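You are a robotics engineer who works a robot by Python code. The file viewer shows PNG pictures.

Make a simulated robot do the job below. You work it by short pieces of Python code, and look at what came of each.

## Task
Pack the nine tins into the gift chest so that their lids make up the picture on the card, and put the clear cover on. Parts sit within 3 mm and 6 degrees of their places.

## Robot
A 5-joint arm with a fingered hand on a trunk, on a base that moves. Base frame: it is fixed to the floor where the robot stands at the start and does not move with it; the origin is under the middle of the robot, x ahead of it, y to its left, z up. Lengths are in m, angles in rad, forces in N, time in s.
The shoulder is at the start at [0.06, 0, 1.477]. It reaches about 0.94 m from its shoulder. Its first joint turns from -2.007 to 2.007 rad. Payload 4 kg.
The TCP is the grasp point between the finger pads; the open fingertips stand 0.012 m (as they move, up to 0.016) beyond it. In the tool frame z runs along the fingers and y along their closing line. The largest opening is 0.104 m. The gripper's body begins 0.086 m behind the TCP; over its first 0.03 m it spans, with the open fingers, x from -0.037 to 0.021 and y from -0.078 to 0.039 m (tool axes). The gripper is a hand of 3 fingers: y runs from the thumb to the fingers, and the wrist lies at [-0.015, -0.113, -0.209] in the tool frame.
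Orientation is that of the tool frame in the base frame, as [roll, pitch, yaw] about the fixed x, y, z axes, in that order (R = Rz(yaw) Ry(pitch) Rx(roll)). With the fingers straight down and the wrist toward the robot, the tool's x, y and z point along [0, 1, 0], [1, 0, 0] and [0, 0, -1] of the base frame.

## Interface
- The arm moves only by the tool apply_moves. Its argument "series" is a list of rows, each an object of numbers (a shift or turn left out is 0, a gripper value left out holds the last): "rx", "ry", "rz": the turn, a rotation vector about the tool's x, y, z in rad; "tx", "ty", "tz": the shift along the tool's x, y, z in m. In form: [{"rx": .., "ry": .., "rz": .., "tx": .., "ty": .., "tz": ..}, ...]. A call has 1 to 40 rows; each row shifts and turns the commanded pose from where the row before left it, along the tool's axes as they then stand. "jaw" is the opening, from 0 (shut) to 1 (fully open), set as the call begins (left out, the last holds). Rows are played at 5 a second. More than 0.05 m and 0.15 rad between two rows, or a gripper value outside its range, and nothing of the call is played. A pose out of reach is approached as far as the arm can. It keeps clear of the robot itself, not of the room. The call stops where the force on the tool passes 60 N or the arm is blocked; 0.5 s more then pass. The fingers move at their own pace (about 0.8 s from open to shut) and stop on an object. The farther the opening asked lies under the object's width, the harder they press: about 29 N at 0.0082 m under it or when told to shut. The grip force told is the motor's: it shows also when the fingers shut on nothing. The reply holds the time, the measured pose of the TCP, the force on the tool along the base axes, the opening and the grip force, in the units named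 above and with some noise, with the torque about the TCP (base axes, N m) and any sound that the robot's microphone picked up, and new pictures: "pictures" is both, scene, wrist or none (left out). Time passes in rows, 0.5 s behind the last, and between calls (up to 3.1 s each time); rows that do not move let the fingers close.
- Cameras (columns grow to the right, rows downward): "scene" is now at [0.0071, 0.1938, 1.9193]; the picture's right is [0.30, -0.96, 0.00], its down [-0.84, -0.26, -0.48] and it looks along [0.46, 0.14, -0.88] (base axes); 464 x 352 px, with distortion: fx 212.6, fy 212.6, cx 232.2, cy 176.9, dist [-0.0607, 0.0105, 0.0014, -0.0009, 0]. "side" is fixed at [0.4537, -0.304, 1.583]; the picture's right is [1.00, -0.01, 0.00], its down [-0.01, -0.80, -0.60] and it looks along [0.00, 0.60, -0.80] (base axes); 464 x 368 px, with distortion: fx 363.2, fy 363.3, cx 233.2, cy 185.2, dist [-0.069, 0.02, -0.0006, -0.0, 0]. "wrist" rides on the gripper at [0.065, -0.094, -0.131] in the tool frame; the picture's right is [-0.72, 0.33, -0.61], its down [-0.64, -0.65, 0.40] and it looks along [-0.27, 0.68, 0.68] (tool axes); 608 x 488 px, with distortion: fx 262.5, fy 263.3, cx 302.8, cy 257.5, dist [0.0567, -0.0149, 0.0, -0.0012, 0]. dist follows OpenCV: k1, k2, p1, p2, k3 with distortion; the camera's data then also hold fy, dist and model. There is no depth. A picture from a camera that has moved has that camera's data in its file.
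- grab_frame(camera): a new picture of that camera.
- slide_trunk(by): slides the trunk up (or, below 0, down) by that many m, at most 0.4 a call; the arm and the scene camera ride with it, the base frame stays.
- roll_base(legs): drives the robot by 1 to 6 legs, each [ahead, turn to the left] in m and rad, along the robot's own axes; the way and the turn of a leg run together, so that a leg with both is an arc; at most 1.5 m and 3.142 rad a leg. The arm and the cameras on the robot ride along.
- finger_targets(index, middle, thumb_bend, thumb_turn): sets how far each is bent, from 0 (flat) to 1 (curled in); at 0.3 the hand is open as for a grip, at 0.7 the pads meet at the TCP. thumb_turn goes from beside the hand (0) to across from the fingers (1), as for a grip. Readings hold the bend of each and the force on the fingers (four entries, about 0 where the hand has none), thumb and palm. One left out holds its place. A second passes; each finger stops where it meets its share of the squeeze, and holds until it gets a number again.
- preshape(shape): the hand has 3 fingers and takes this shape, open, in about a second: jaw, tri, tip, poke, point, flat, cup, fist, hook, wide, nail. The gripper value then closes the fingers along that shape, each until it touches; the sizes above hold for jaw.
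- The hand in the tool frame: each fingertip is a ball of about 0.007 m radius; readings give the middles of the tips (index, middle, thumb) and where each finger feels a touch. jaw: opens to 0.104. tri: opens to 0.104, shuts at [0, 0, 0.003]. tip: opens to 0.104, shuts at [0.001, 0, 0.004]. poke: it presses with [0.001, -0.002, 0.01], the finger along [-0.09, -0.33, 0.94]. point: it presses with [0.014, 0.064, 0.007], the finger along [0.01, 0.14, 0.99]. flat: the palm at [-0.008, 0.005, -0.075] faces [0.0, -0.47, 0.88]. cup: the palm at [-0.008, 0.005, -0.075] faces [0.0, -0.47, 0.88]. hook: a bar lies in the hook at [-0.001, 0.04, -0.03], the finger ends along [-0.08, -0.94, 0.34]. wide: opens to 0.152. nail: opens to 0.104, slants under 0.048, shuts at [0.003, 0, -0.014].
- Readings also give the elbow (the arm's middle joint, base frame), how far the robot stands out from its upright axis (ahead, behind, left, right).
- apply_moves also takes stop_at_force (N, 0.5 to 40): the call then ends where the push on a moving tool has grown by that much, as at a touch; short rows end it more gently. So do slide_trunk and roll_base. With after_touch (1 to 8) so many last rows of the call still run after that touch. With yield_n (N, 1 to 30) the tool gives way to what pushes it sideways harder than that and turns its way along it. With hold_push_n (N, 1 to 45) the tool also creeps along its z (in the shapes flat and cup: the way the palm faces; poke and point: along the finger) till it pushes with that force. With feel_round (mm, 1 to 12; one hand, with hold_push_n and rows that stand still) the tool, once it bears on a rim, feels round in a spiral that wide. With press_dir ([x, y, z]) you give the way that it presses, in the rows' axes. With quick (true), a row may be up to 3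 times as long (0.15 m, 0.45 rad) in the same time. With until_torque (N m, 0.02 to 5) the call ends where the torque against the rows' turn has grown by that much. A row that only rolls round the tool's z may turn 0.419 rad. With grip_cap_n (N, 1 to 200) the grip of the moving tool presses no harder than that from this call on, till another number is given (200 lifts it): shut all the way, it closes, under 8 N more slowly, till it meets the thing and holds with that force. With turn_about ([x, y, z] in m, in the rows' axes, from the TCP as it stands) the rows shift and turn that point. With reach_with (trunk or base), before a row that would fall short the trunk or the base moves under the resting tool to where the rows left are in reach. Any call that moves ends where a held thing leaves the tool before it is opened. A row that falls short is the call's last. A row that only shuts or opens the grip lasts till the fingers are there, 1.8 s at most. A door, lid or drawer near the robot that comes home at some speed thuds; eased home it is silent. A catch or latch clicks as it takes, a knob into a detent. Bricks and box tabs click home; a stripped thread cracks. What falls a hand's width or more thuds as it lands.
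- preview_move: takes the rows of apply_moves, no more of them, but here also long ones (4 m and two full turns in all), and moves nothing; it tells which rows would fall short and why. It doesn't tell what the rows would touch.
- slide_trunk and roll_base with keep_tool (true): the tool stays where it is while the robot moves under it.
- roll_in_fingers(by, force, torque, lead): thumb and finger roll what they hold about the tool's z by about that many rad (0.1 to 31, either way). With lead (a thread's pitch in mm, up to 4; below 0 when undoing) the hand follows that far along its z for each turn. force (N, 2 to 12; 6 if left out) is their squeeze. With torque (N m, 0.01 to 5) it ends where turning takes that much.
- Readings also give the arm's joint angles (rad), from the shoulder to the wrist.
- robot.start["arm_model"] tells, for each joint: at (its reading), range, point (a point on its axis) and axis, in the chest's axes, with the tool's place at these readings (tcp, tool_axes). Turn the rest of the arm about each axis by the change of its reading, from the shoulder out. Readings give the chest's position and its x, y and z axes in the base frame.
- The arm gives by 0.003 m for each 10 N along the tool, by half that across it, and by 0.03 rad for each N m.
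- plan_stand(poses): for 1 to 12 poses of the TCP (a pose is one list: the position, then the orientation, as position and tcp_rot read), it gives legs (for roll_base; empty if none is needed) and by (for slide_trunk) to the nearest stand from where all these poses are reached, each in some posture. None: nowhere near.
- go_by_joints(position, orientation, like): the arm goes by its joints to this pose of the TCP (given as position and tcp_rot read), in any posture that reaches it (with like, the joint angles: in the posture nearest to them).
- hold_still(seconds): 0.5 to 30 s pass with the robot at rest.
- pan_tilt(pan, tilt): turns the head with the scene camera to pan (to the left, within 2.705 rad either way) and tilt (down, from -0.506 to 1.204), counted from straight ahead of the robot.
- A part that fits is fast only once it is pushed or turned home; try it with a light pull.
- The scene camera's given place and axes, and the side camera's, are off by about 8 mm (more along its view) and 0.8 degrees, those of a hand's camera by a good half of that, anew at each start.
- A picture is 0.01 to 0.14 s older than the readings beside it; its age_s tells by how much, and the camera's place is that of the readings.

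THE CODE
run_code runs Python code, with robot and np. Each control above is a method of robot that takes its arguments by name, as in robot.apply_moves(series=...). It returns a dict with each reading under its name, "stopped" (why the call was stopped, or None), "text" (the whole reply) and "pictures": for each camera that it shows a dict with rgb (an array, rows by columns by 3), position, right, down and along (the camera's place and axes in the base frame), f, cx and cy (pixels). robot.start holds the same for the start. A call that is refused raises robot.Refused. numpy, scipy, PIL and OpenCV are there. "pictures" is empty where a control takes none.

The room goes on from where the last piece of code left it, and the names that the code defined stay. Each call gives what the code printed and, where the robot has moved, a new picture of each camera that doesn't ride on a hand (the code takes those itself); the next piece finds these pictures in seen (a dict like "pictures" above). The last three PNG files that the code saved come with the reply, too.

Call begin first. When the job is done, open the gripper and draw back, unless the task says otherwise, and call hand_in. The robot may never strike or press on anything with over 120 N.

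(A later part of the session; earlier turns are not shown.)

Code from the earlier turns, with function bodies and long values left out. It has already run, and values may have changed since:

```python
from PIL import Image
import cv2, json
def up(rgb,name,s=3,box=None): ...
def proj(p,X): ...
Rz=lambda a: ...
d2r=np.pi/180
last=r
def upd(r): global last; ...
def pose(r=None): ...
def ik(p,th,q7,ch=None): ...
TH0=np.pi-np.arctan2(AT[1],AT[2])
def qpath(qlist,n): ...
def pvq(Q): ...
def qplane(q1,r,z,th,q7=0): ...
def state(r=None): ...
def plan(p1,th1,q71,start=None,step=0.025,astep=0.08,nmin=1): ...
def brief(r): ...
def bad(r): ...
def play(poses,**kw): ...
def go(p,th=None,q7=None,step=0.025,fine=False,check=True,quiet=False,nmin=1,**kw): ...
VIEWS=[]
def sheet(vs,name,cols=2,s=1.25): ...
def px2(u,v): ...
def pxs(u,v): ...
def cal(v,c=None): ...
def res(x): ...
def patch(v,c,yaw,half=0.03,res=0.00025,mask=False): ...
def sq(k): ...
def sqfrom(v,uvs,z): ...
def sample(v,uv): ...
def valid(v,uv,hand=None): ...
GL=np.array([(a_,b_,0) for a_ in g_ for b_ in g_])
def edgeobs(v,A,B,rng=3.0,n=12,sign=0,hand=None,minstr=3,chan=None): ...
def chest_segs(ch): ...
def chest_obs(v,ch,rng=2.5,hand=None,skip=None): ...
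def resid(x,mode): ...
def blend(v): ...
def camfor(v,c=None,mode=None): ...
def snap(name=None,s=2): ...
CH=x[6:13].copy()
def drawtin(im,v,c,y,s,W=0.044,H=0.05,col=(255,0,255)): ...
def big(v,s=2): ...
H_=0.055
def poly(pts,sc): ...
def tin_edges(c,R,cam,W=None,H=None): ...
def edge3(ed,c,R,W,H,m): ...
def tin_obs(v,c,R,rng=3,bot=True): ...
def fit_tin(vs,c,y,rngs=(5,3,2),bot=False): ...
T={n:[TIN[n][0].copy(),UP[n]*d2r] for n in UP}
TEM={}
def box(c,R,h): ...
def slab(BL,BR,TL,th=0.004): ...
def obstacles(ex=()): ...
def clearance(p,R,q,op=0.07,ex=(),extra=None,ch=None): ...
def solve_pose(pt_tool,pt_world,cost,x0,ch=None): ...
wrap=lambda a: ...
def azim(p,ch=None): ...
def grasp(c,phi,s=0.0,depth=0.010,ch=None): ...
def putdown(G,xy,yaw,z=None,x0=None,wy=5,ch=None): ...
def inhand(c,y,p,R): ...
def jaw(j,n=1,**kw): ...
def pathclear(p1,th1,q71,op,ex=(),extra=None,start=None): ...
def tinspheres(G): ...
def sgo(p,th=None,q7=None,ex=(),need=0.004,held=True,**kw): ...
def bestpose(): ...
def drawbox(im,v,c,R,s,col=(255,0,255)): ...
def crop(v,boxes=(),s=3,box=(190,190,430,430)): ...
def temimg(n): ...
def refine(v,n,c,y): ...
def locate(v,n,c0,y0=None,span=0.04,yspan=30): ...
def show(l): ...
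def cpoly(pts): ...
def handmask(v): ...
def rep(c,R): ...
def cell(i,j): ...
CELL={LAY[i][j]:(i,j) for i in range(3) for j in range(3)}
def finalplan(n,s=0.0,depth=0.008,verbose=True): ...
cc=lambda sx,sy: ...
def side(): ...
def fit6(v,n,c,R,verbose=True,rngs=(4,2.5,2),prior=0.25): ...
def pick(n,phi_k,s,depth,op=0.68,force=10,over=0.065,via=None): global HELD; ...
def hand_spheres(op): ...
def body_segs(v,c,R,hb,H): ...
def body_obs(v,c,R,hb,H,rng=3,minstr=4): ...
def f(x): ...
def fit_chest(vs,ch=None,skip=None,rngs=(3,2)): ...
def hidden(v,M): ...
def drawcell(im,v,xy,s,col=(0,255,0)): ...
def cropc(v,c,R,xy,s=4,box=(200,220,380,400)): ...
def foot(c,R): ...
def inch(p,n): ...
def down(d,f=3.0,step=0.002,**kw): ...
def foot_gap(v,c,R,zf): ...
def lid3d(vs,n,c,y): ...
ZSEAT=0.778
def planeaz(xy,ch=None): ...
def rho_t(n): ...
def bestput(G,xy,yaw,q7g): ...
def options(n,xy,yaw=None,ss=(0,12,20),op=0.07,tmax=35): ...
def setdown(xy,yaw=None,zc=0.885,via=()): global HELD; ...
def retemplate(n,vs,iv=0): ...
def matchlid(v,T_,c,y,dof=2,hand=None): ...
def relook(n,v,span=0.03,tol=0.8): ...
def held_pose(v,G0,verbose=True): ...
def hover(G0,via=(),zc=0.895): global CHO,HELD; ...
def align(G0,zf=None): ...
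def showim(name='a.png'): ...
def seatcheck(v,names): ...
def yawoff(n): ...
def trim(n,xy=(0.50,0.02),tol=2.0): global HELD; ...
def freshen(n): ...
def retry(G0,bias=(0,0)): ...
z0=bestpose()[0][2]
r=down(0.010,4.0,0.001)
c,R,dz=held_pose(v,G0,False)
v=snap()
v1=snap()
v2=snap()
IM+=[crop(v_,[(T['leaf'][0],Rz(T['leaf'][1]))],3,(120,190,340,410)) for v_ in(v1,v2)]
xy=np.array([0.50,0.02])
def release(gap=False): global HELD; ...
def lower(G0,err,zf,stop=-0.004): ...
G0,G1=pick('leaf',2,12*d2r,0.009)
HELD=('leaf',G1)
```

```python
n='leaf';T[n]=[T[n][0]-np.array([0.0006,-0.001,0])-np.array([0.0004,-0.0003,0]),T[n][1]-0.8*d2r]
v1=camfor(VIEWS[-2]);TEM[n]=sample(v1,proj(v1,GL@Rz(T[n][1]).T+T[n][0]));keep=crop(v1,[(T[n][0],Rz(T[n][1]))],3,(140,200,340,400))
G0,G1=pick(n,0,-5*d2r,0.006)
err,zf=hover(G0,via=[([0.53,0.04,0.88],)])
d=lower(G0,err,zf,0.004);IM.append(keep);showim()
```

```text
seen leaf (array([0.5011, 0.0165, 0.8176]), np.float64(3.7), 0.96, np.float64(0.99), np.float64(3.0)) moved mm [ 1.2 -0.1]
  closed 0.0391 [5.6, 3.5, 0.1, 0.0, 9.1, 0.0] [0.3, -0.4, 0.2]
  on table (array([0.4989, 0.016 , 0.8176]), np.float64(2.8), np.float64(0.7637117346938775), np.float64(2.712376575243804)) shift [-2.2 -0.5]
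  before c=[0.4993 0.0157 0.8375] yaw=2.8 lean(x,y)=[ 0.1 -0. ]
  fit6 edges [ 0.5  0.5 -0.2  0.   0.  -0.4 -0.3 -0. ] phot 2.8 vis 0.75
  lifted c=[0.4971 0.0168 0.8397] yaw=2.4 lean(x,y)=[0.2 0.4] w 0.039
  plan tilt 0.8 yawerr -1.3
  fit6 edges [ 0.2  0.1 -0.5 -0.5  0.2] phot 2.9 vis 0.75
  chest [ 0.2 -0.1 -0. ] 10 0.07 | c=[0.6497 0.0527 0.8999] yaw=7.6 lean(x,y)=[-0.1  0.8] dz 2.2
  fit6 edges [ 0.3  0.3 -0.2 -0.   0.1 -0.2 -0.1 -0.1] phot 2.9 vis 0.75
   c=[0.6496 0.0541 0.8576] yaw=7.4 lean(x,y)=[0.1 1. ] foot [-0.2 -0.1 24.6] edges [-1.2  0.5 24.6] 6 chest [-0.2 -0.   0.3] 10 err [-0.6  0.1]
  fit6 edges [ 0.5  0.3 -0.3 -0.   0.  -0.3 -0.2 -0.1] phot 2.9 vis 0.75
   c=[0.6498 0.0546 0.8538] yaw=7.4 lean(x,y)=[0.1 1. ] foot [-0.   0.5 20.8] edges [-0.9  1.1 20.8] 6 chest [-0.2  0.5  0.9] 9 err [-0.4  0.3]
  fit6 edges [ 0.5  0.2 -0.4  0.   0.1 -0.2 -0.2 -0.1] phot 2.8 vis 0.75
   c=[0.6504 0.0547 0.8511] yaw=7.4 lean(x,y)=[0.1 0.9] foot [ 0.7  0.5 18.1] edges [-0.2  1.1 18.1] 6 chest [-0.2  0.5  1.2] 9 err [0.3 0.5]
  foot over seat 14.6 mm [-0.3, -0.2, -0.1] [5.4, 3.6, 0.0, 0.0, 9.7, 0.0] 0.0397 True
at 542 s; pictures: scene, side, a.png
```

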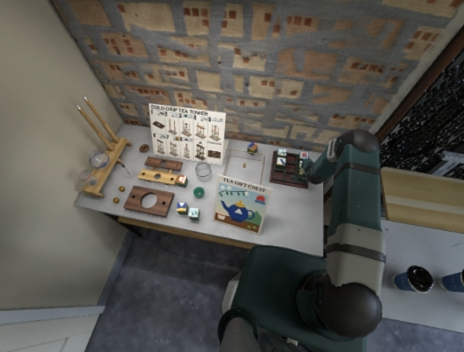

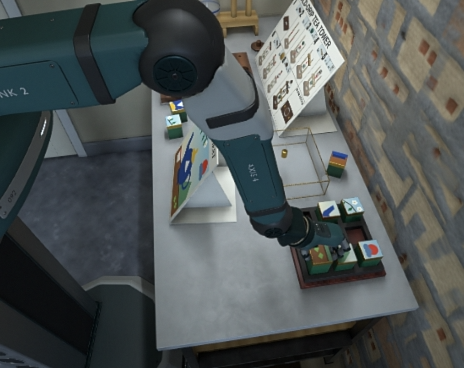

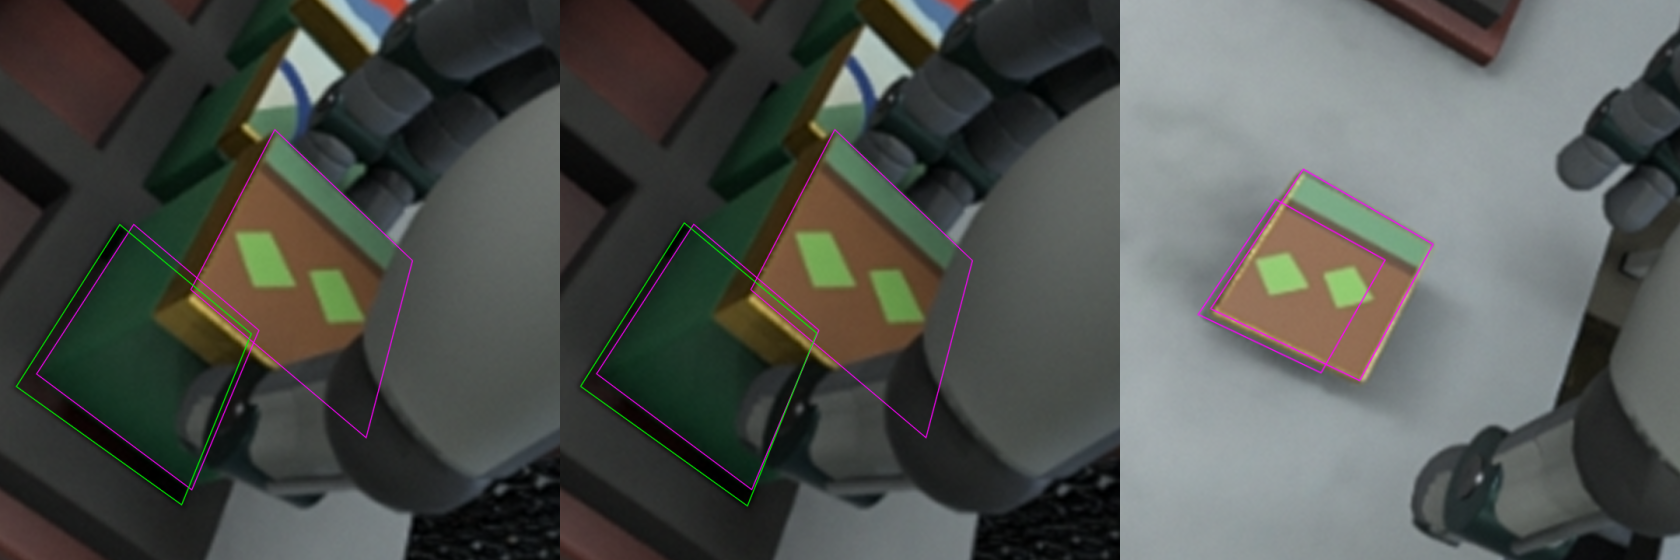

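```python
def retry(G0,bias=(0.0007,0.0001),stop=0.004):
    err,zf=align(G0,CH[2]);err=err+np.array(bias)
    p,R=pose();z0=bestpose()[0][2];play([(p+[0,0,0.002],R),(p+np.r_[-err,0.004],R),(p+np.r_[-err,0.002],R)])
    zf=CH[2]+bestpose()[0][2]-z0;err2,_=align(G0,zf)
    r=down(zf-ZSEAT-stop,3.5,0.0012);zend=CH[2]+bestpose()[0][2]-z0
    print('  foot over seat %.1f mm'%((zend-ZSEAT)*1000),r['force'],r['finger forces'],r['grip_width'],bool(r['stopped']))
    return zend-ZSEAT
d=retry(G0);v=snap();IM.append(crop(v));showim();print(last['mean force'],last['position'])
```

```text
fit6 edges [ 0.4  0.2 -0.3  0.   0.1 -0.5 -0.3 -0. ] phot 3.0 vis 0.75
   c=[0.6506 0.0556 0.8475] yaw=7.2 lean(x,y)=[0.8 1. ] foot [ 0.2  1.4 14.5] edges [-1.   2.2 15.1] 6 chest [0.  1.2 3.1] 9 err [-1.4  1.1]
  fit6 edges [ 0.4  0.3 -0.4 -0.   0.2 -0.3 -0.3 -0.2] phot 2.9 vis 0.75
   c=[0.652  0.0536 0.8494] yaw=6.9 lean(x,y)=[0.6 0.9] foot [ 1.5 -0.7 16.4] edges [ 0.5  0.  16.6] 6 chest [0.3 0.6 0.7] 9 err [ 0.2 -0.3]
  foot over seat 7.5 mm [-1.3, -0.2, -0.3] [5.1, 5.2, 0.1, 0.1, 10.1, 0.0] 0.0392 True
[-2.0, -0.47, 0.37] [0.6521, 0.0548, 0.8338]
at 548 s; pictures: scene, side, a.png
```

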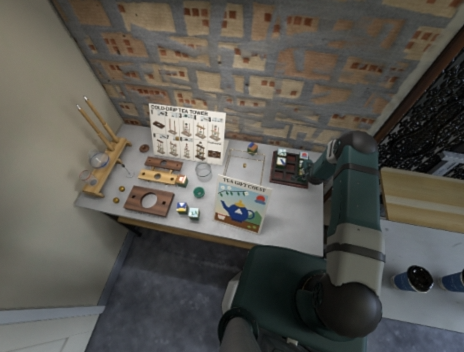

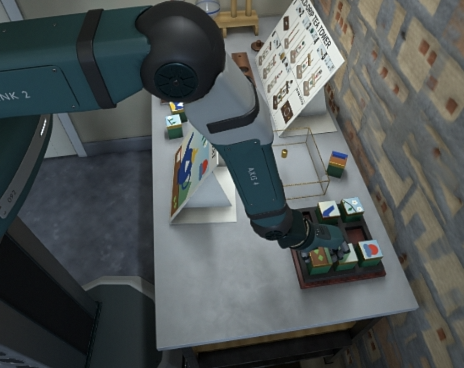

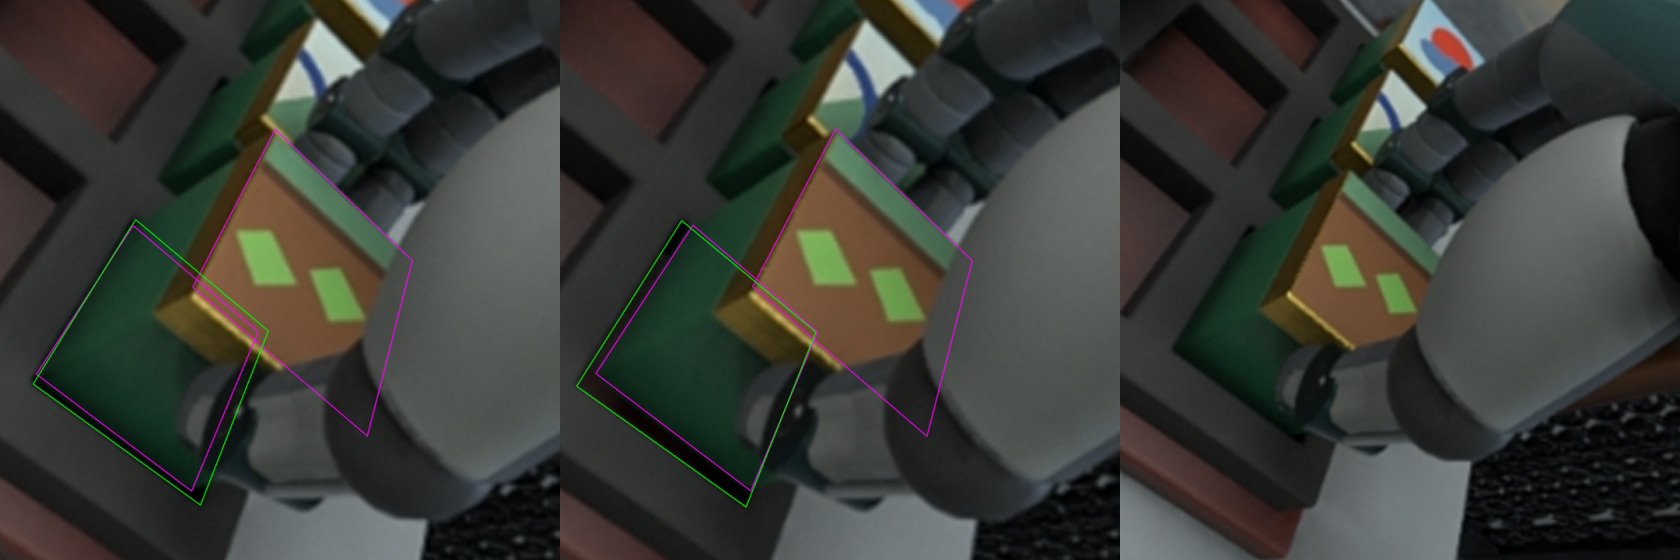

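```python
release(True)
sgo([0.64,0.02,0.92],TH0+0.4,0,quiet=True);v=snap();seatcheck(v,['sun','flow','spout','hill','leaf']);print(fit_chest([v])[0]-CH)
up(v['rgb'],'a.png',1.5)
T['mid'][1]=199*d2r;T['cup'][1]=-83*d2r;T['bot'][1]=70*d2r
def gopts(n,zs,ss=(0,8,14,20),op=0.064):
    ch=(np.array([0,0,zs]),np.eye(3));c,y=T[n]
    for k in range(4):
        for s_ in ss:
            g=grasp(c,y+k*np.pi/2,s_*d2r,0.009,ch)
            if np.linalg.norm(g['err'])>0.01 or abs(g['t'])>42*d2r or g['R'][2,2]>0 or not g['ok']: continue
            cl=[]
            for z in(0,0.03,0.06,0.12):
                q,R,ok=ik(g['p']+[0,0,z],g['th'],g['q7'],ch);cl.append(clearance(g['p']+[0,0,z],R,q,op,(n,'table'),ch=ch) if ok else 'ik')
            print(n,'k %d s %2d | th %.0f q7 %.0f t %.0f q4 %.2f'%(k,s_,g['th']/d2r,g['q7']/d2r,g['t']/d2r,g['q'][3]),cl)
for n in('top','mid'): gopts(n,1.328)
for n in('cup','bot'): gopts(n,1.2)
```

```text
t=549 p=[0.6535 0.0554 0.8343] F=[-0.6, 0.2, 0.7] w=0.0508 g=0.5 | touch: [-, [-0.0112, 0.0334, 0.0045], -] [0.0, 0.7, 0.0, 0.1, 0.0, 0.1]
  seated sun [2.5 0.4 0. ] yaw 0.9 vis 0.86 9.7
  seated spout [0.7 0.3 0. ] yaw -0.3 vis 1.00 4.2
  seated hill [ 2.  -0.4  0. ] yaw 0.5 vis 0.82 5.8
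  seated leaf [0.4 0.5 0. ] yaw -1.3 vis 0.97 3.8
  seated flow [1.3 1.3 0. ] yaw 1.8 vis 1.00 8.0
  seated sun [ 0.9 -0.3  0. ] yaw 0.2 vis 1.00 3.6
  seated flow [-0.2  0.4  0. ] yaw 1.9 vis 1.00 3.9
  seated spout [-0.5 -0.7  0. ] yaw -0.1 vis 1.00 3.5
  seated hill [ 0.9 -0.9  0. ] yaw 0.6 vis 1.00 2.6
  seated leaf [-0.5 -0.1  0. ] yaw -1.4 vis 1.00 1.7
[-0.0002 -0.0008  0.     -0.0058  0.      0.      0.    ]
top k 1 s 20 | th 203 q7 132 t -18 q4 0.63 [(-0.0048, 'mid', 13), (0.0162, 'mid', 12), (0.0337, 'card', 3), (0.0556, 'card', 3)]
top k 2 s 14 | th 139 q7 66 t 38 q4 1.65 [(0.0094, 'card', 17), (0.0223, 'card', 17), (0.032, 'card', 11), (0.0545, 'card', 10)]
top k 2 s 20 | th 151 q7 62 t 27 q4 1.57 [(0.0189, 'card', 17), (0.0288, 'card', 17), (0.0398, 'mid', 0), (0.0601, 'card', 11)]
top k 3 s  0 | th 132 q7 -47 t -32 q4 1.67 [(-0.0055, 'mid', 6), (0.0116, 'mid', 0), (0.0404, 'mid', 0), (0.0827, 'card', 12)]
top k 3 s  8 | th 142 q7 -46 t -26 q4 1.60 [(-0.0108, 'mid', 7), (0.0047, 'mid', 0), (0.0319, 'mid', 0), (0.0836, 'card', 12)]
top k 3 s 14 | th 150 q7 -45 t -21 q4 1.51 [(-0.012, 'mid', 7), (0.0007, 'mid', 6), (0.0258, 'mid', 0), (0.0846, 'card', 12)]
top k 3 s 20 | th 158 q7 -43 t -16 q4 1.40 [(-0.013, 'mid', 7), (-0.0038, 'mid', 6), (0.0198, 'mid', 0), (0.0785, 'mid', 0)]
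mid k 2 s 14 | th 142 q7 62 t 35 q4 1.39 [(0.0198, 'top', 14), (0.0387, 'top', 13), (0.0526, 'top', 6), (0.096, 'top', 6)]
mid k 2 s 20 | th 152 q7 59 t 25 q4 1.28 [(0.0229, 'funnel', 8), (0.0392, 'top', 12), (0.0486, 'top', 6), (0.0903, 'top', 6)]
mid k 3 s  0 | th 131 q7 -50 t -36 q4 1.44 [(-0.011, 'top', 13), (0.0129, 'top', 12), (0.0428, 'top', 12), (0.1027, 'top', 12)]
mid k 3 s  8 | th 141 q7 -49 t -29 q4 1.36 [(-0.0083, 'top', 13), (0.0145, 'top', 12), (0.0443, 'top', 12), (0.1043, 'top', 12)]
mid k 3 s 14 | th 149 q7 -48 t -23 q4 1.25 [(-0.0064, 'top', 13), (0.0156, 'top', 12), (0.0454, 'top', 12), (0.1053, 'top', 12)]
mid k 3 s 20 | th 157 q7 -46 t -17 q4 1.09 [(-0.0041, 'top', 13), (0.0165, 'top', 12), (0.0462, 'top', 12), (0.1061, 'top', 12)]
cup k 1 s 20 | th 148 q7 66 t 31 q4 0.96 [(-0.0092, 'jar', 11), (0.008, 'jar', 10), (0.0234, 'jar', 9), (0.0597, 'jar', 6)]
cup k 2 s  0 | th 133 q7 -45 t -31 q4 1.12 [(0.0104, 'wood2', 0), (0.0318, 'jar', 12), (0.0334, 'jar', 12), (0.0737, 'jar', 12)]
cup k 2 s  8 | th 143 q7 -45 t -25 q4 0.92 [(0.0016, 'wood2', 0), (0.0316, 'wood2', 0), (0.034, 'jar', 12), (0.0752, 'jar', 12)]
cup k 2 s 14 | th 151 q7 -44 t -20 q4 0.66 [(-0.0049, 'wood2', 0), (0.0251, 'wood2', 0), (0.0347, 'jar', 12), (0.0762, 'jar', 12)]
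bot k 0 s  0 | th 127 q7 -55 t -41 q4 0.98 [(0.0019, 'cover', 15), (0.0212, 'cover', 14), (0.0425, 'wall', 6), (0.0425, 'wall', 6)]
bot k 0 s  8 | th 138 q7 -54 t -33 q4 0.74 [(0.0076, 'cover', 14), (0.0248, 'cover', 13), (0.0418, 'wall', 6), (0.0418, 'wall', 6)]
bot k 3 s  8 | th 134 q7 61 t 39 q4 0.95 [(-0.0046, 'cover', 14), (0.016, 'cover', 12), (0.0232, 'wall', 2), (0.0232, 'wall', 2)]
bot k 3 s 14 | th 144 q7 59 t 31 q4 0.73 [(0.0002, 'cover', 14), (0.0172, 'cover', 12), (0.0205, 'wall', 2), (0.0205, 'wall', 2)]
at 555 s; pictures: scene, side, a.png
```

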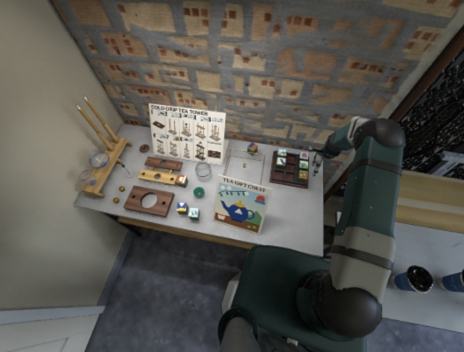

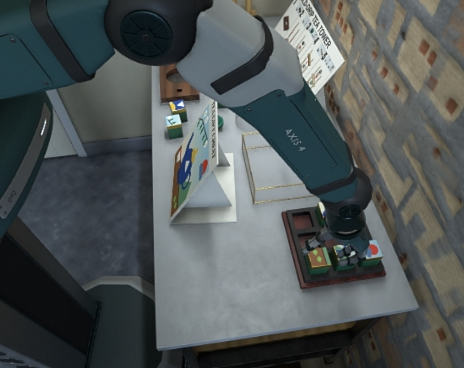

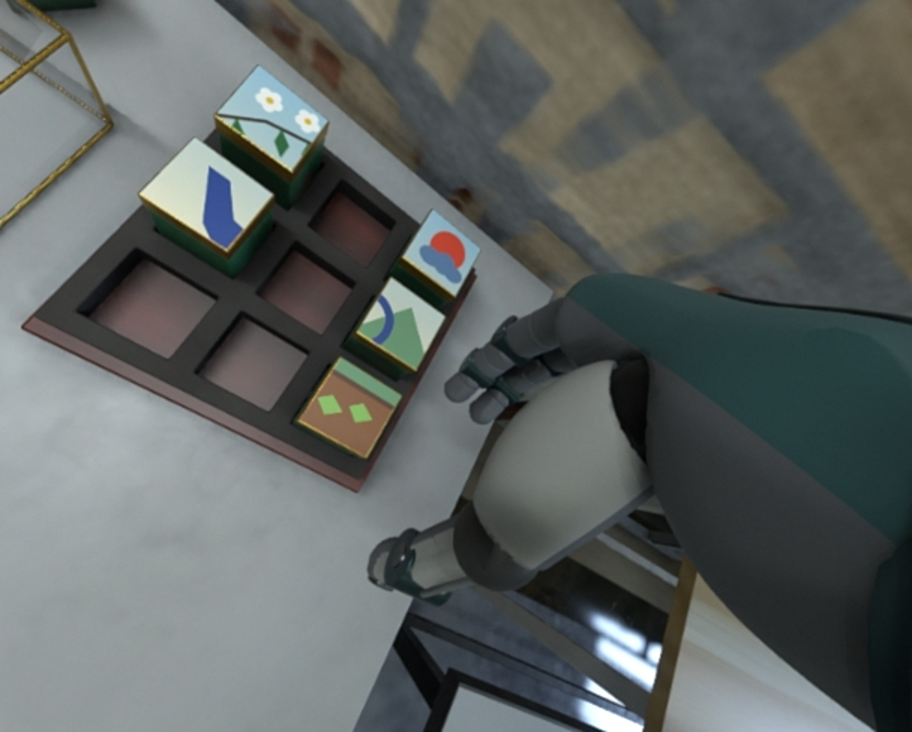

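```python
def cross_left(th=None,q7=None,z=1.11):
    p=state()[0]
    sgo([0.47,0.0,max(0.95,p[2])],th,q7,quiet=True);sgo([0.45,0.02,z],quiet=True,need=0.015)
    sgo([0.37,0.27,z],quiet=True,need=0.015);sgo([0.25,0.48,z],quiet=True,need=0.015)
def cross_right(z=1.11):
    sgo([0.25,0.48,z],quiet=True,need=0.012);sgo([0.37,0.27,z],quiet=True,need=0.015);sgo([0.45,0.0,z],quiet=True,need=0.015);sgo([0.45,-0.02,0.93],quiet=True,need=0.015)
cross_left(TH0+0.25,0)
sgo([0.29,0.53,0.92],TH0+0.3,0,quiet=True,need=0.015);v1=snap()
sgo([0.27,0.50,0.90],TH0+0.05,0,quiet=True,need=0.015);v2=snap()
sgo([0.33,0.56,0.93],TH0+0.3,0.5,quiet=True,need=0.015);v3=snap()
for n in('top','mid'):
    relook(n,v1);retemplate(n,[v1,v2,v3])
ims=[]
for v in(v1,v2,v3):
    im=big(v,3)
    for n in('top','mid'): drawbox(im,v,T[n][0],Rz(T[n][1]),3)
    u=(proj(v,(T['top'][0]+T['mid'][0])/2)[0]*3).astype(int);u=np.clip(u,330,[1824-330,1464-330]);ims.append(im[u[1]-330:u[1]+330,u[0]-330:u[0]+330])
Image.fromarray(np.hstack(ims)).save('a.png');print(T['top'],T['mid'])
```

```text
seen top (array([0.2721, 0.5114, 0.8176]), np.float64(-165.2), 0.96, np.float64(1.0), np.float64(10.1)) moved mm [ 0.6 -0.4]
  retemplate [0.  0.7] -0.3 [ 0.   0.   0.5  0.7  0.3  0.   0.1  0.1 -0.2 -0.5  0.2  0.4 -0.3 -0.1]
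  seen mid (array([0.2767, 0.5788, 0.8176]), np.float64(-159.0), 0.98, np.float64(1.0), np.float64(7.8)) moved mm [ 0.1 -0.2]
  retemplate [0. 1.] 0.6 [ 0.7  0.3  0.3 -0.1 -0.5 -0.3 -0.3 -0.5  0.5  0.4 -0.2 -0.2  0.1]
[array([0.2721, 0.5122, 0.8176]), np.float64(3.3943737569440207)] [array([0.2768, 0.5798, 0.8176]), np.float64(3.518791419429584)]
at 570 s; pictures: scene, side, a.png
```

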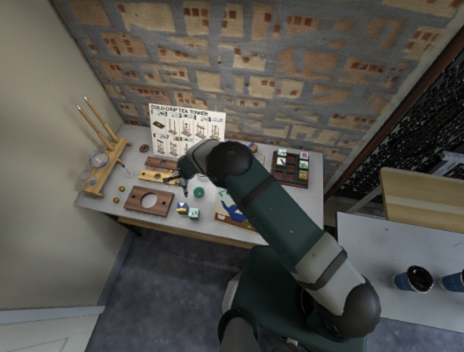

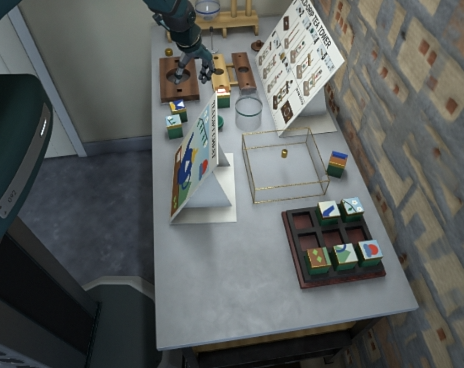

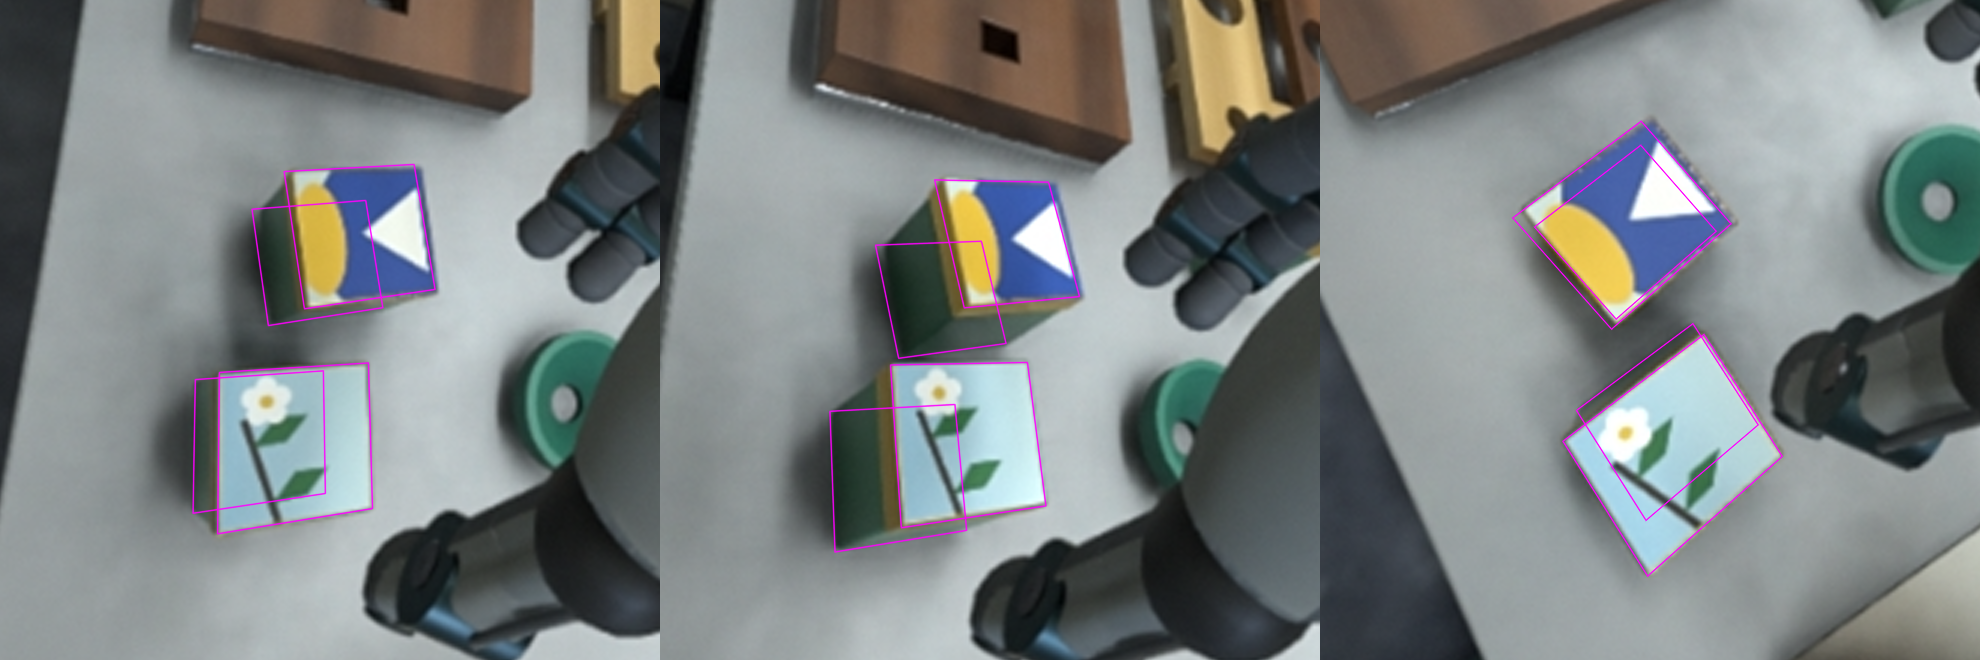

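```python
def lidview(n,vs,name='a.png'):
    ims=[]
    for v in vs:
        im=patch(v,T[n][0],T[n][1],0.03,0.000125).copy()
        cv2.rectangle(im,(64,64),(415,415),(255,0,255),1);ims.append(im)
    Image.fromarray(np.hstack(ims)).save(name)
def nudge(n,v,dx,dy,dyaw):
    """dx up the picture, dy to its left, mm"""
    c,y=T[n];T[n]=[c+Rz(y)@np.array([dx,dy,0])*0.001,y+dyaw*d2r];TEM[n]=sample(v,proj(v,GL@Rz(T[n][1]).T+T[n][0]))
nudge('mid',v1,-1.5,0,0);lidview('mid',[v1,v2,v3]);lidview('top',[v1,v2,v3],'b.png')
```

```text
at 570 s; pictures: a.png, b.png
```

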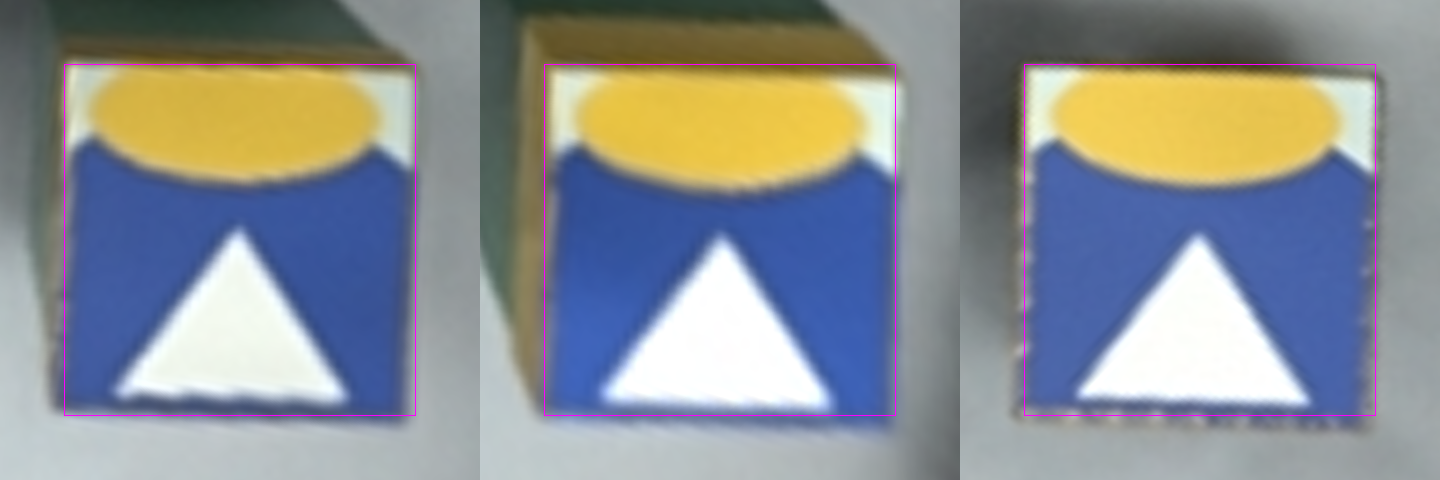

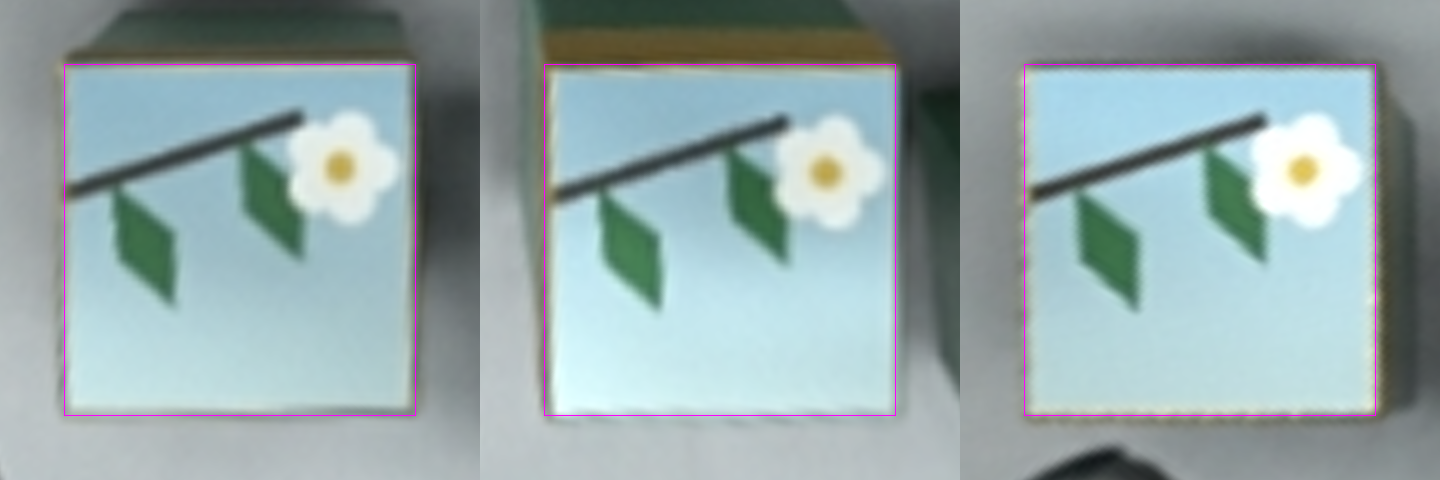

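```python
nudge('mid',v3,-0.7,0,-2.0);nudge('top',v3,-0.2,-0.2,0)
def putopts(n,k,s_,depth,xy,offs,ch=None):
    c,y=T[n];g=grasp(c,y+k*np.pi/2,s_*d2r,depth,ch);G=inhand(c,y,g['p'],g['R'])
    print(n,'grip th %.0f q7 %.0f t %.0f'%(g['th']/d2r,g['q7']/d2r,g['t']/d2r),'rho now %.0f'%(wrap(y-planeaz(c)-rho_t(n))/d2r))
    for off in offs:
        o=bestput(G,np.array(xy),planeaz(xy)+rho_t(n)+off*d2r,0)
        print('   off %d: th %.0f q7 %.0f tilt %.1f yerr %.1f %s'%(off,o['th']/d2r,o['q7']/d2r,o['tilt']/d2r,o['yawerr']/d2r,o['ok']),clearance(o['p'],o['R'],o['q'],0.075,(n,)))
putopts('mid',2,17,0.009,[0.40,-0.03],[130,115,100,-20,-35,-50])
putopts('top',3,14,0.009,[0.50,0.04],[130,100,0,-20,-35,-50])
putopts('top',2,18,0.009,[0.50,0.04],[130,100,0,-20,-35,-50])
```

```text
mid grip th 148 q7 60 t 29 rho now 133
   off 130: th 148 q7 60 tilt 0.4 yerr 0.0 True (0.0124, 'table', 6)
   off 115: th 149 q7 76 tilt 8.8 yerr 0.6 True (0.0106, 'table', 6)
   off 100: th 153 q7 92 tilt 16.7 yerr 0.9 True (0.0071, 'table', 6)
   off -20: th 210 q7 -140 tilt 10.6 yerr -0.8 True (0.0222, 'table', 6)
   off -35: th 212 q7 -122 tilt 0.7 yerr -0.1 True (0.0133, 'table', 6)
   off -50: th 211 q7 -103 tilt 8.9 yerr 0.6 True (0.0106, 'table', 6)
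top grip th 150 q7 -44 t -21 rho now 129
   off 130: th 150 q7 -44 tilt 0.1 yerr 0.0 True (0.0182, 'table', 0)
   off 100: th 154 q7 -16 tilt 13.8 yerr 0.7 True (0.026, 'table', 0)
   off 0: th 193 q7 74 tilt 25.8 yerr -0.7 True (0.0083, 'table', 0)
   off -20: th 202 q7 94 tilt 19.0 yerr -0.9 True (0.0114, 'table', 0)
   off -35: th 207 q7 112 tilt 11.5 yerr -0.7 True (0.0156, 'table', 0)
   off -50: th 209 q7 130 tilt 2.6 yerr -0.2 True (0.018, 'table', 0)
top grip th 147 q7 64 t 31 rho now 129
   off 130: th 147 q7 62 tilt 0.8 yerr -0.1 True (0.0118, 'table', 6)
   off 100: th 152 q7 95 tilt 16.5 yerr 1.0 True (0.0056, 'table', 6)
   off 0: th 201 q7 -165 tilt 24.5 yerr -1.2 True (0.0216, 'table', 6)
   off -20: th 210 q7 -142 tilt 13.7 yerr -1.0 True (0.0227, 'table', 6)
   off -35: th 213 q7 -123 tilt 4.0 yerr -0.3 True (0.0153, 'table', 6)
   off -50: th 213 q7 -105 tilt 6.0 yerr 0.4 True (0.0098, 'table', 6)
at 570 s; pictures: none, as the robot has not moved
```

```python
G0,G1=pick('mid',2,17*d2r,0.009,op=0.66,via=[[0.28,0.57,0.92]]);HELD=('mid',G1);showim()
print(last['text'])
```

```text
seen mid (array([0.2784, 0.5809, 0.8176]), np.float64(-160.5), 0.9, np.float64(0.77), np.float64(3.2)) moved mm [-0.4  0.3]
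  closed 0.0422 [5.0, 4.6, 0.0, 0.1, 9.2, 0.1] [0.8, -0.4, 0.4]
  on table (array([0.2792, 0.581 , 0.8176]), np.float64(-161.1), np.float64(0.8309948979591837), np.float64(6.620611023848364)) shift [0.8 0.2]
  before c=[0.2798 0.5816 0.8369] yaw=-161.1 lean(x,y)=[0.  0.1]
  fit6 edges [] phot 8.0 vis 0.82
  lifted c=[0.2796 0.5813 0.8378] yaw=-161.3 lean(x,y)=[ 1.1 -0.1] w 0.0417
time_s: 582.5
position: [0.2799, 0.5814, 0.8242]
tcp_rot: [-2.809, -0.489, 1.751]
force: [0.4, -0.4, -0.8]
mean force: [-0.03, -0.14, -0.68]
torque: [-0.03, 0.0, -0.02]
grip_width: 0.0417
gripper_force: 9.4
shape: jaw
bend: [0.55, 0.53, 0.53, 1.0]
finger forces: [4.8, 4.2, 0.1, 0.0, 9.1, 0.0]
fingertips: [[0.0059, 0.0266, 0.0045], [-0.0104, 0.0297, 0.0048], [0.0003, -0.0294, 0.0027]]
touch: [[0.0055, 0.0222, 0.0048], [-0.0127, 0.0244, 0.0059], [0.0012, -0.0237, 0.0023]]
joint angles: [-1.147, 1.419, 0.0, 1.377, 0.0, -0.23, 1.047]
elbow: [0.2007, 0.3099, 1.3462]
trunk travel left (down, up): [-0.844, 0.146]
robot x, y, heading: [-0.0039, 0.0026, -0.003]
stands out: [0.357, 0.286, 0.608, 0.326]
chest position: [0.0007, 0.0003, 1.3308]
chest axes: [[1.0, 0.0, 0.0], [0.0, 1.0, -0.0003], [0.0, 0.0003, 1.0]]
head pan, tilt: [0.351, 1.049]
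at 582 s; pictures: scene, side, a.png
```

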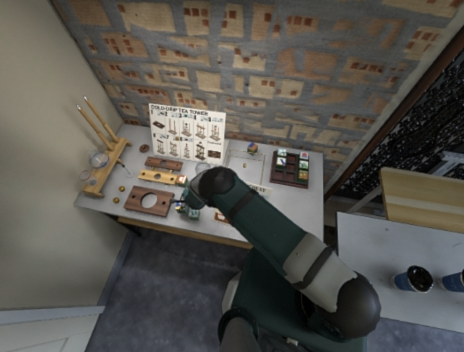

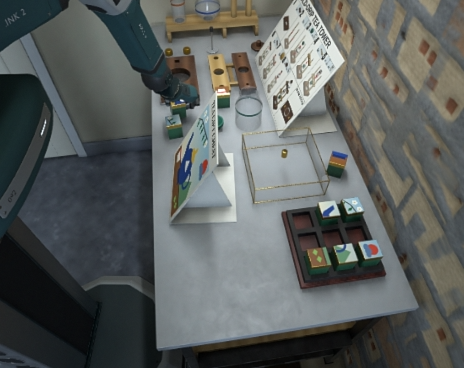

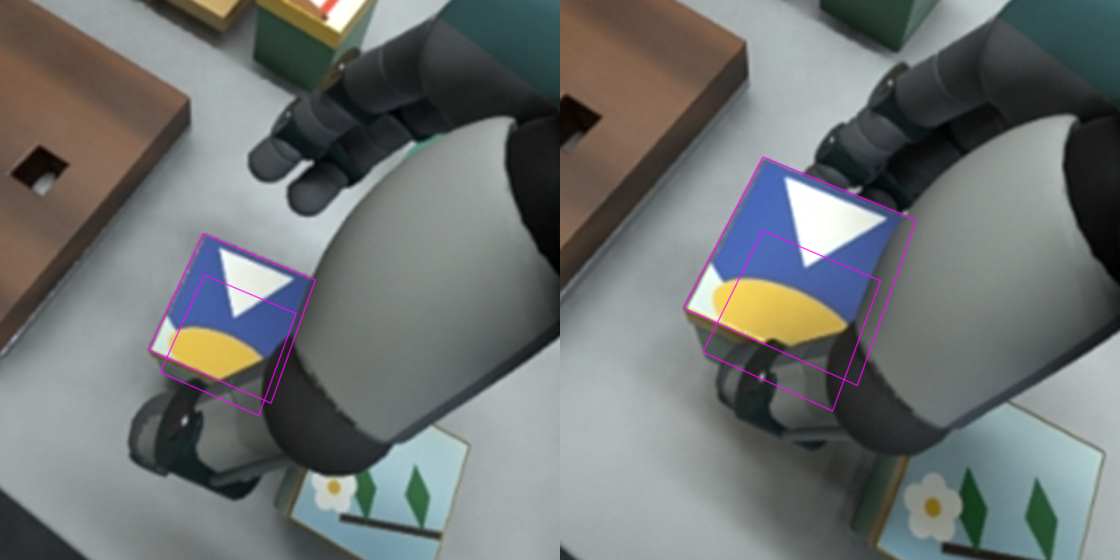

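```python
p=state()[0];sgo([p[0],p[1],0.93],step=0.015,quiet=True)
sgo([0.25,0.54,1.02],quiet=True,need=0.012)
cross_right();print(last['grip_width'],last['finger forces'])
xy=np.array([0.39,-0.025])
setdown(xy,planeaz(xy)+rho_t('mid')-25*d2r,via=[([0.45,-0.03,0.92],208*d2r,-134*d2r)],zc=0.88);showim()
```

```text
Traceback (most recent call last):
  File "code66", line 4, in <module>
    cross_right();print(last['grip_width'],last['finger forces'])
    ~~~~~~~~~~~^^
  File "code62", line 7, in cross_right
    sgo([0.25,0.48,z],quiet=True,need=0.012);sgo([0.37,0.27,z],quiet=True,need=0.015);sgo([0.45,0.0,z],quiet=True,need=0.015);sgo([0.45,-0.02,0.93],quiet=True,need=0.015)
                                                                                      ~~~^^^^^^^^^^^^^^^^^^^^^^^^^^^^^^^^^^^^
  File "code26", line 19, in sgo
    if c[0]<need: raise RuntimeError('clearance %s'%(c,))
                  ^^^^^^^^^^^^^^^^^^^^^^^^^^^^^^^^^^^^^^^
RuntimeError: clearance (-9, 'ik', np.float64(0.21), array([-0.4819,  0.3171,  0.    ,  2.5763,  0.    , -0.3235,  1.037 ]))
at 590 s; pictures: scene, side
```

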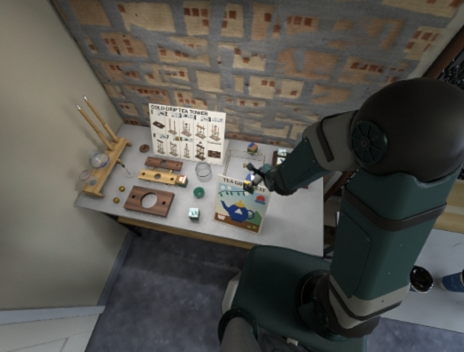

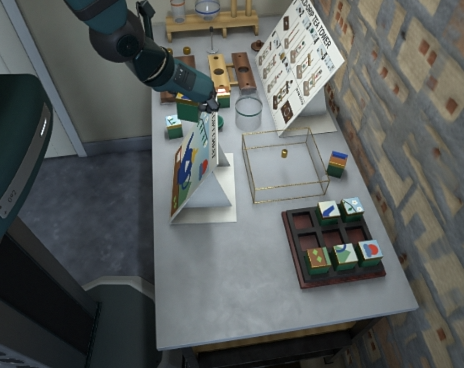

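```python
def arcpt(a,z,r=0.50): return [0.06+r*np.cos(a*d2r),r*np.sin(a*d2r),z]
def cross_right(z=1.10,start=66):
    for a_ in(66,50,33,16,0):
        if a_<=start: sgo(arcpt(a_,z),quiet=True,need=0.012)
    sgo([0.50,-0.02,0.93],quiet=True,need=0.015)
def cross_left(th=None,q7=None,z=1.10,end=66):
    sgo([0.50,-0.01,max(0.95,state()[0][2])],th,q7,quiet=True)
    for a_ in(0,16,33,50,66):
        if a_<=end: sgo(arcpt(a_,z),quiet=True,need=0.015)
cross_right(start=33);print(last['grip_width'],last['finger forces'])
xy=np.array([0.39,-0.025])
setdown(xy,planeaz(xy)+rho_t('mid')-25*d2r,via=[([0.45,-0.03,0.92],208*d2r,-134*d2r)],zc=0.88);showim()
```

```text
0.0396 [4.4, 4.1, 0.1, 0.1, 8.5, 0.0]
  put tilt 7.0
  fit6 edges [ 0.1 -0.2] phot 5.0 vis 0.83
  carried c=[ 0.3905 -0.0327  0.895 ] yaw=-34.0 lean(x,y)=[-5.1 -5.9] 
  expected c=[ 0.3907 -0.0328  0.8931] yaw=-33.4 lean(x,y)=[-0.5 -7. ] 0.0412
  touch at -1.5 mm [0.2, -0.2, 0.0] True
  seen mid (array([ 0.39  , -0.0305,  0.8176]), np.float64(-32.4), 0.88, np.float64(0.77), np.float64(6.6)) moved mm [ 0.  -5.5]
  yaw off by -23.6
at 621 s; pictures: scene, side, a.png
```

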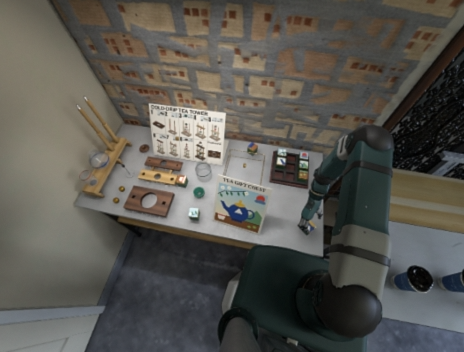

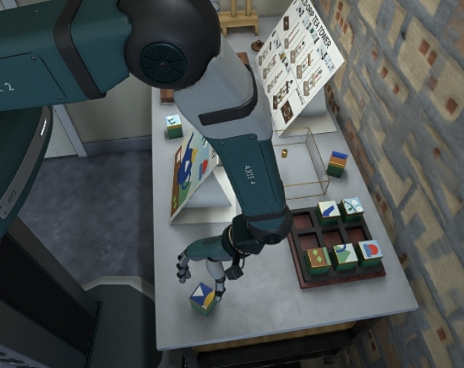

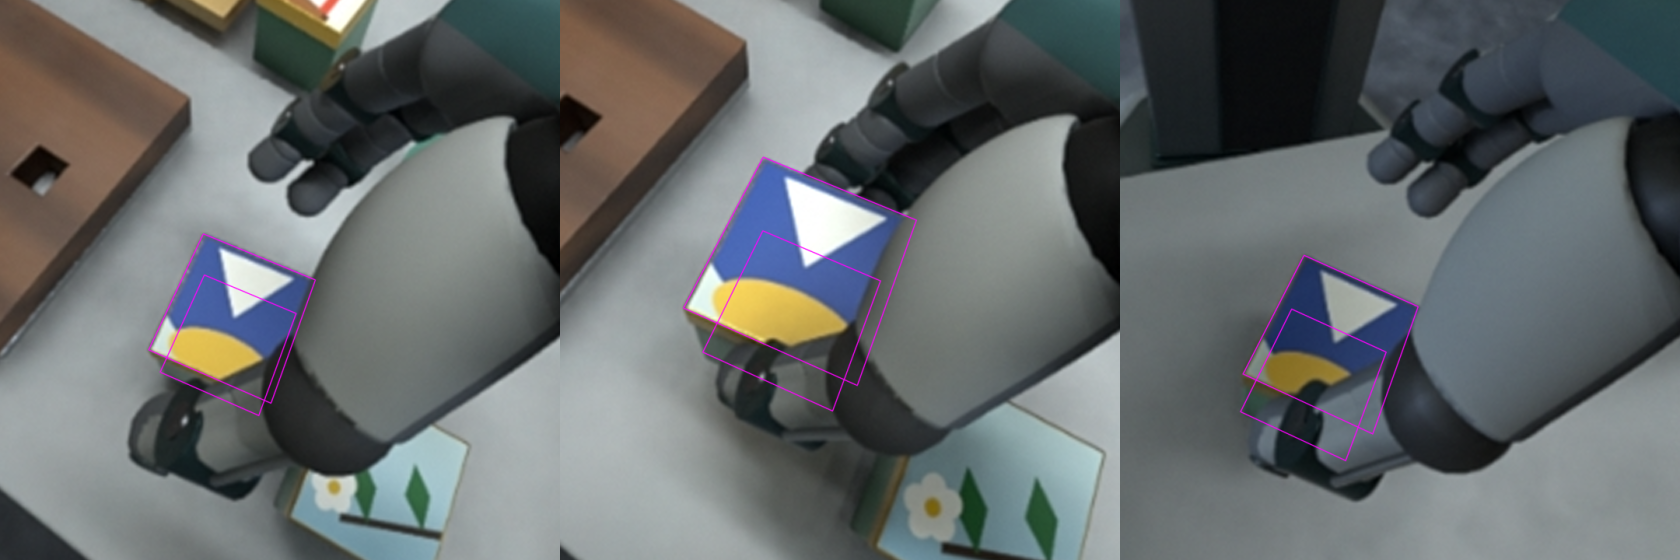

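```python
sgo([0.45,-0.03,0.93],quiet=True)
cross_left(TH0+0.15,0)
G0,G1=pick('top',3,15*d2r,0.009,op=0.66,via=[[0.27,0.51,1.0],[0.27,0.51,0.92]]);HELD=('top',G1)
p=state()[0];sgo([p[0],p[1],0.93],step=0.015,quiet=True)
sgo([0.25,0.52,1.02],quiet=True,need=0.012)
cross_right();print(last['grip_width'],last['finger forces'])
xy=np.array([0.50,0.04])
setdown(xy,planeaz(xy)+rho_t('top')-28*d2r,via=[([0.50,-0.02,0.92],203*d2r,104*d2r)],zc=0.88);showim()
```

```text
seen top (array([0.2723, 0.5125, 0.8176]), np.float64(-165.5), 0.94, np.float64(1.0), np.float64(8.3)) moved mm [0.  0.1]
  closed 0.0399 [6.4, 3.3, 0.0, 0.0, 9.4, 0.0] [0.3, -0.1, -0.3]
  on table (array([0.273 , 0.5123, 0.8176]), np.float64(-165.5), np.float64(0.5401785714285714), np.float64(10.025626433355807)) shift [ 0.7 -0.2]
  before c=[0.2733 0.5128 0.8379] yaw=-165.5 lean(x,y)=[0.  0.1]
  fit6 edges [-0.3 -0.2 -0.   0.7  0.9  1.5  1.   0.7] phot 11.3 vis 0.52
  lifted c=[0.2715 0.511  0.841 ] yaw=-166.8 lean(x,y)=[0.6 3. ] w 0.0409
0.0401 [5.1, 4.4, 0.0, 0.0, 9.5, 0.0]
  put tilt 17.5
  fit6 edges [-0.1  0.   0.5  1.3  1.5  1.8  0.6  0.3] phot 14.1 vis 0.54
  carried c=[0.5013 0.0227 0.8985] yaw=-25.0 lean(x,y)=[ -0.9 -18.9] 
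  expected c=[0.4998 0.0234 0.8977] yaw=-25.8 lean(x,y)=[ -1.7 -17.1] 0.0395
  touch at 1.8 mm [-0.5, -0.2, 0.2] True
  seen top (array([0.4982, 0.0361, 0.8176]), np.float64(-29.9), 0.89, np.float64(1.0), np.float64(13.1)) moved mm [-1.8 -3.9]
  yaw off by -31.8
at 686 s; pictures: scene, side, a.png
```

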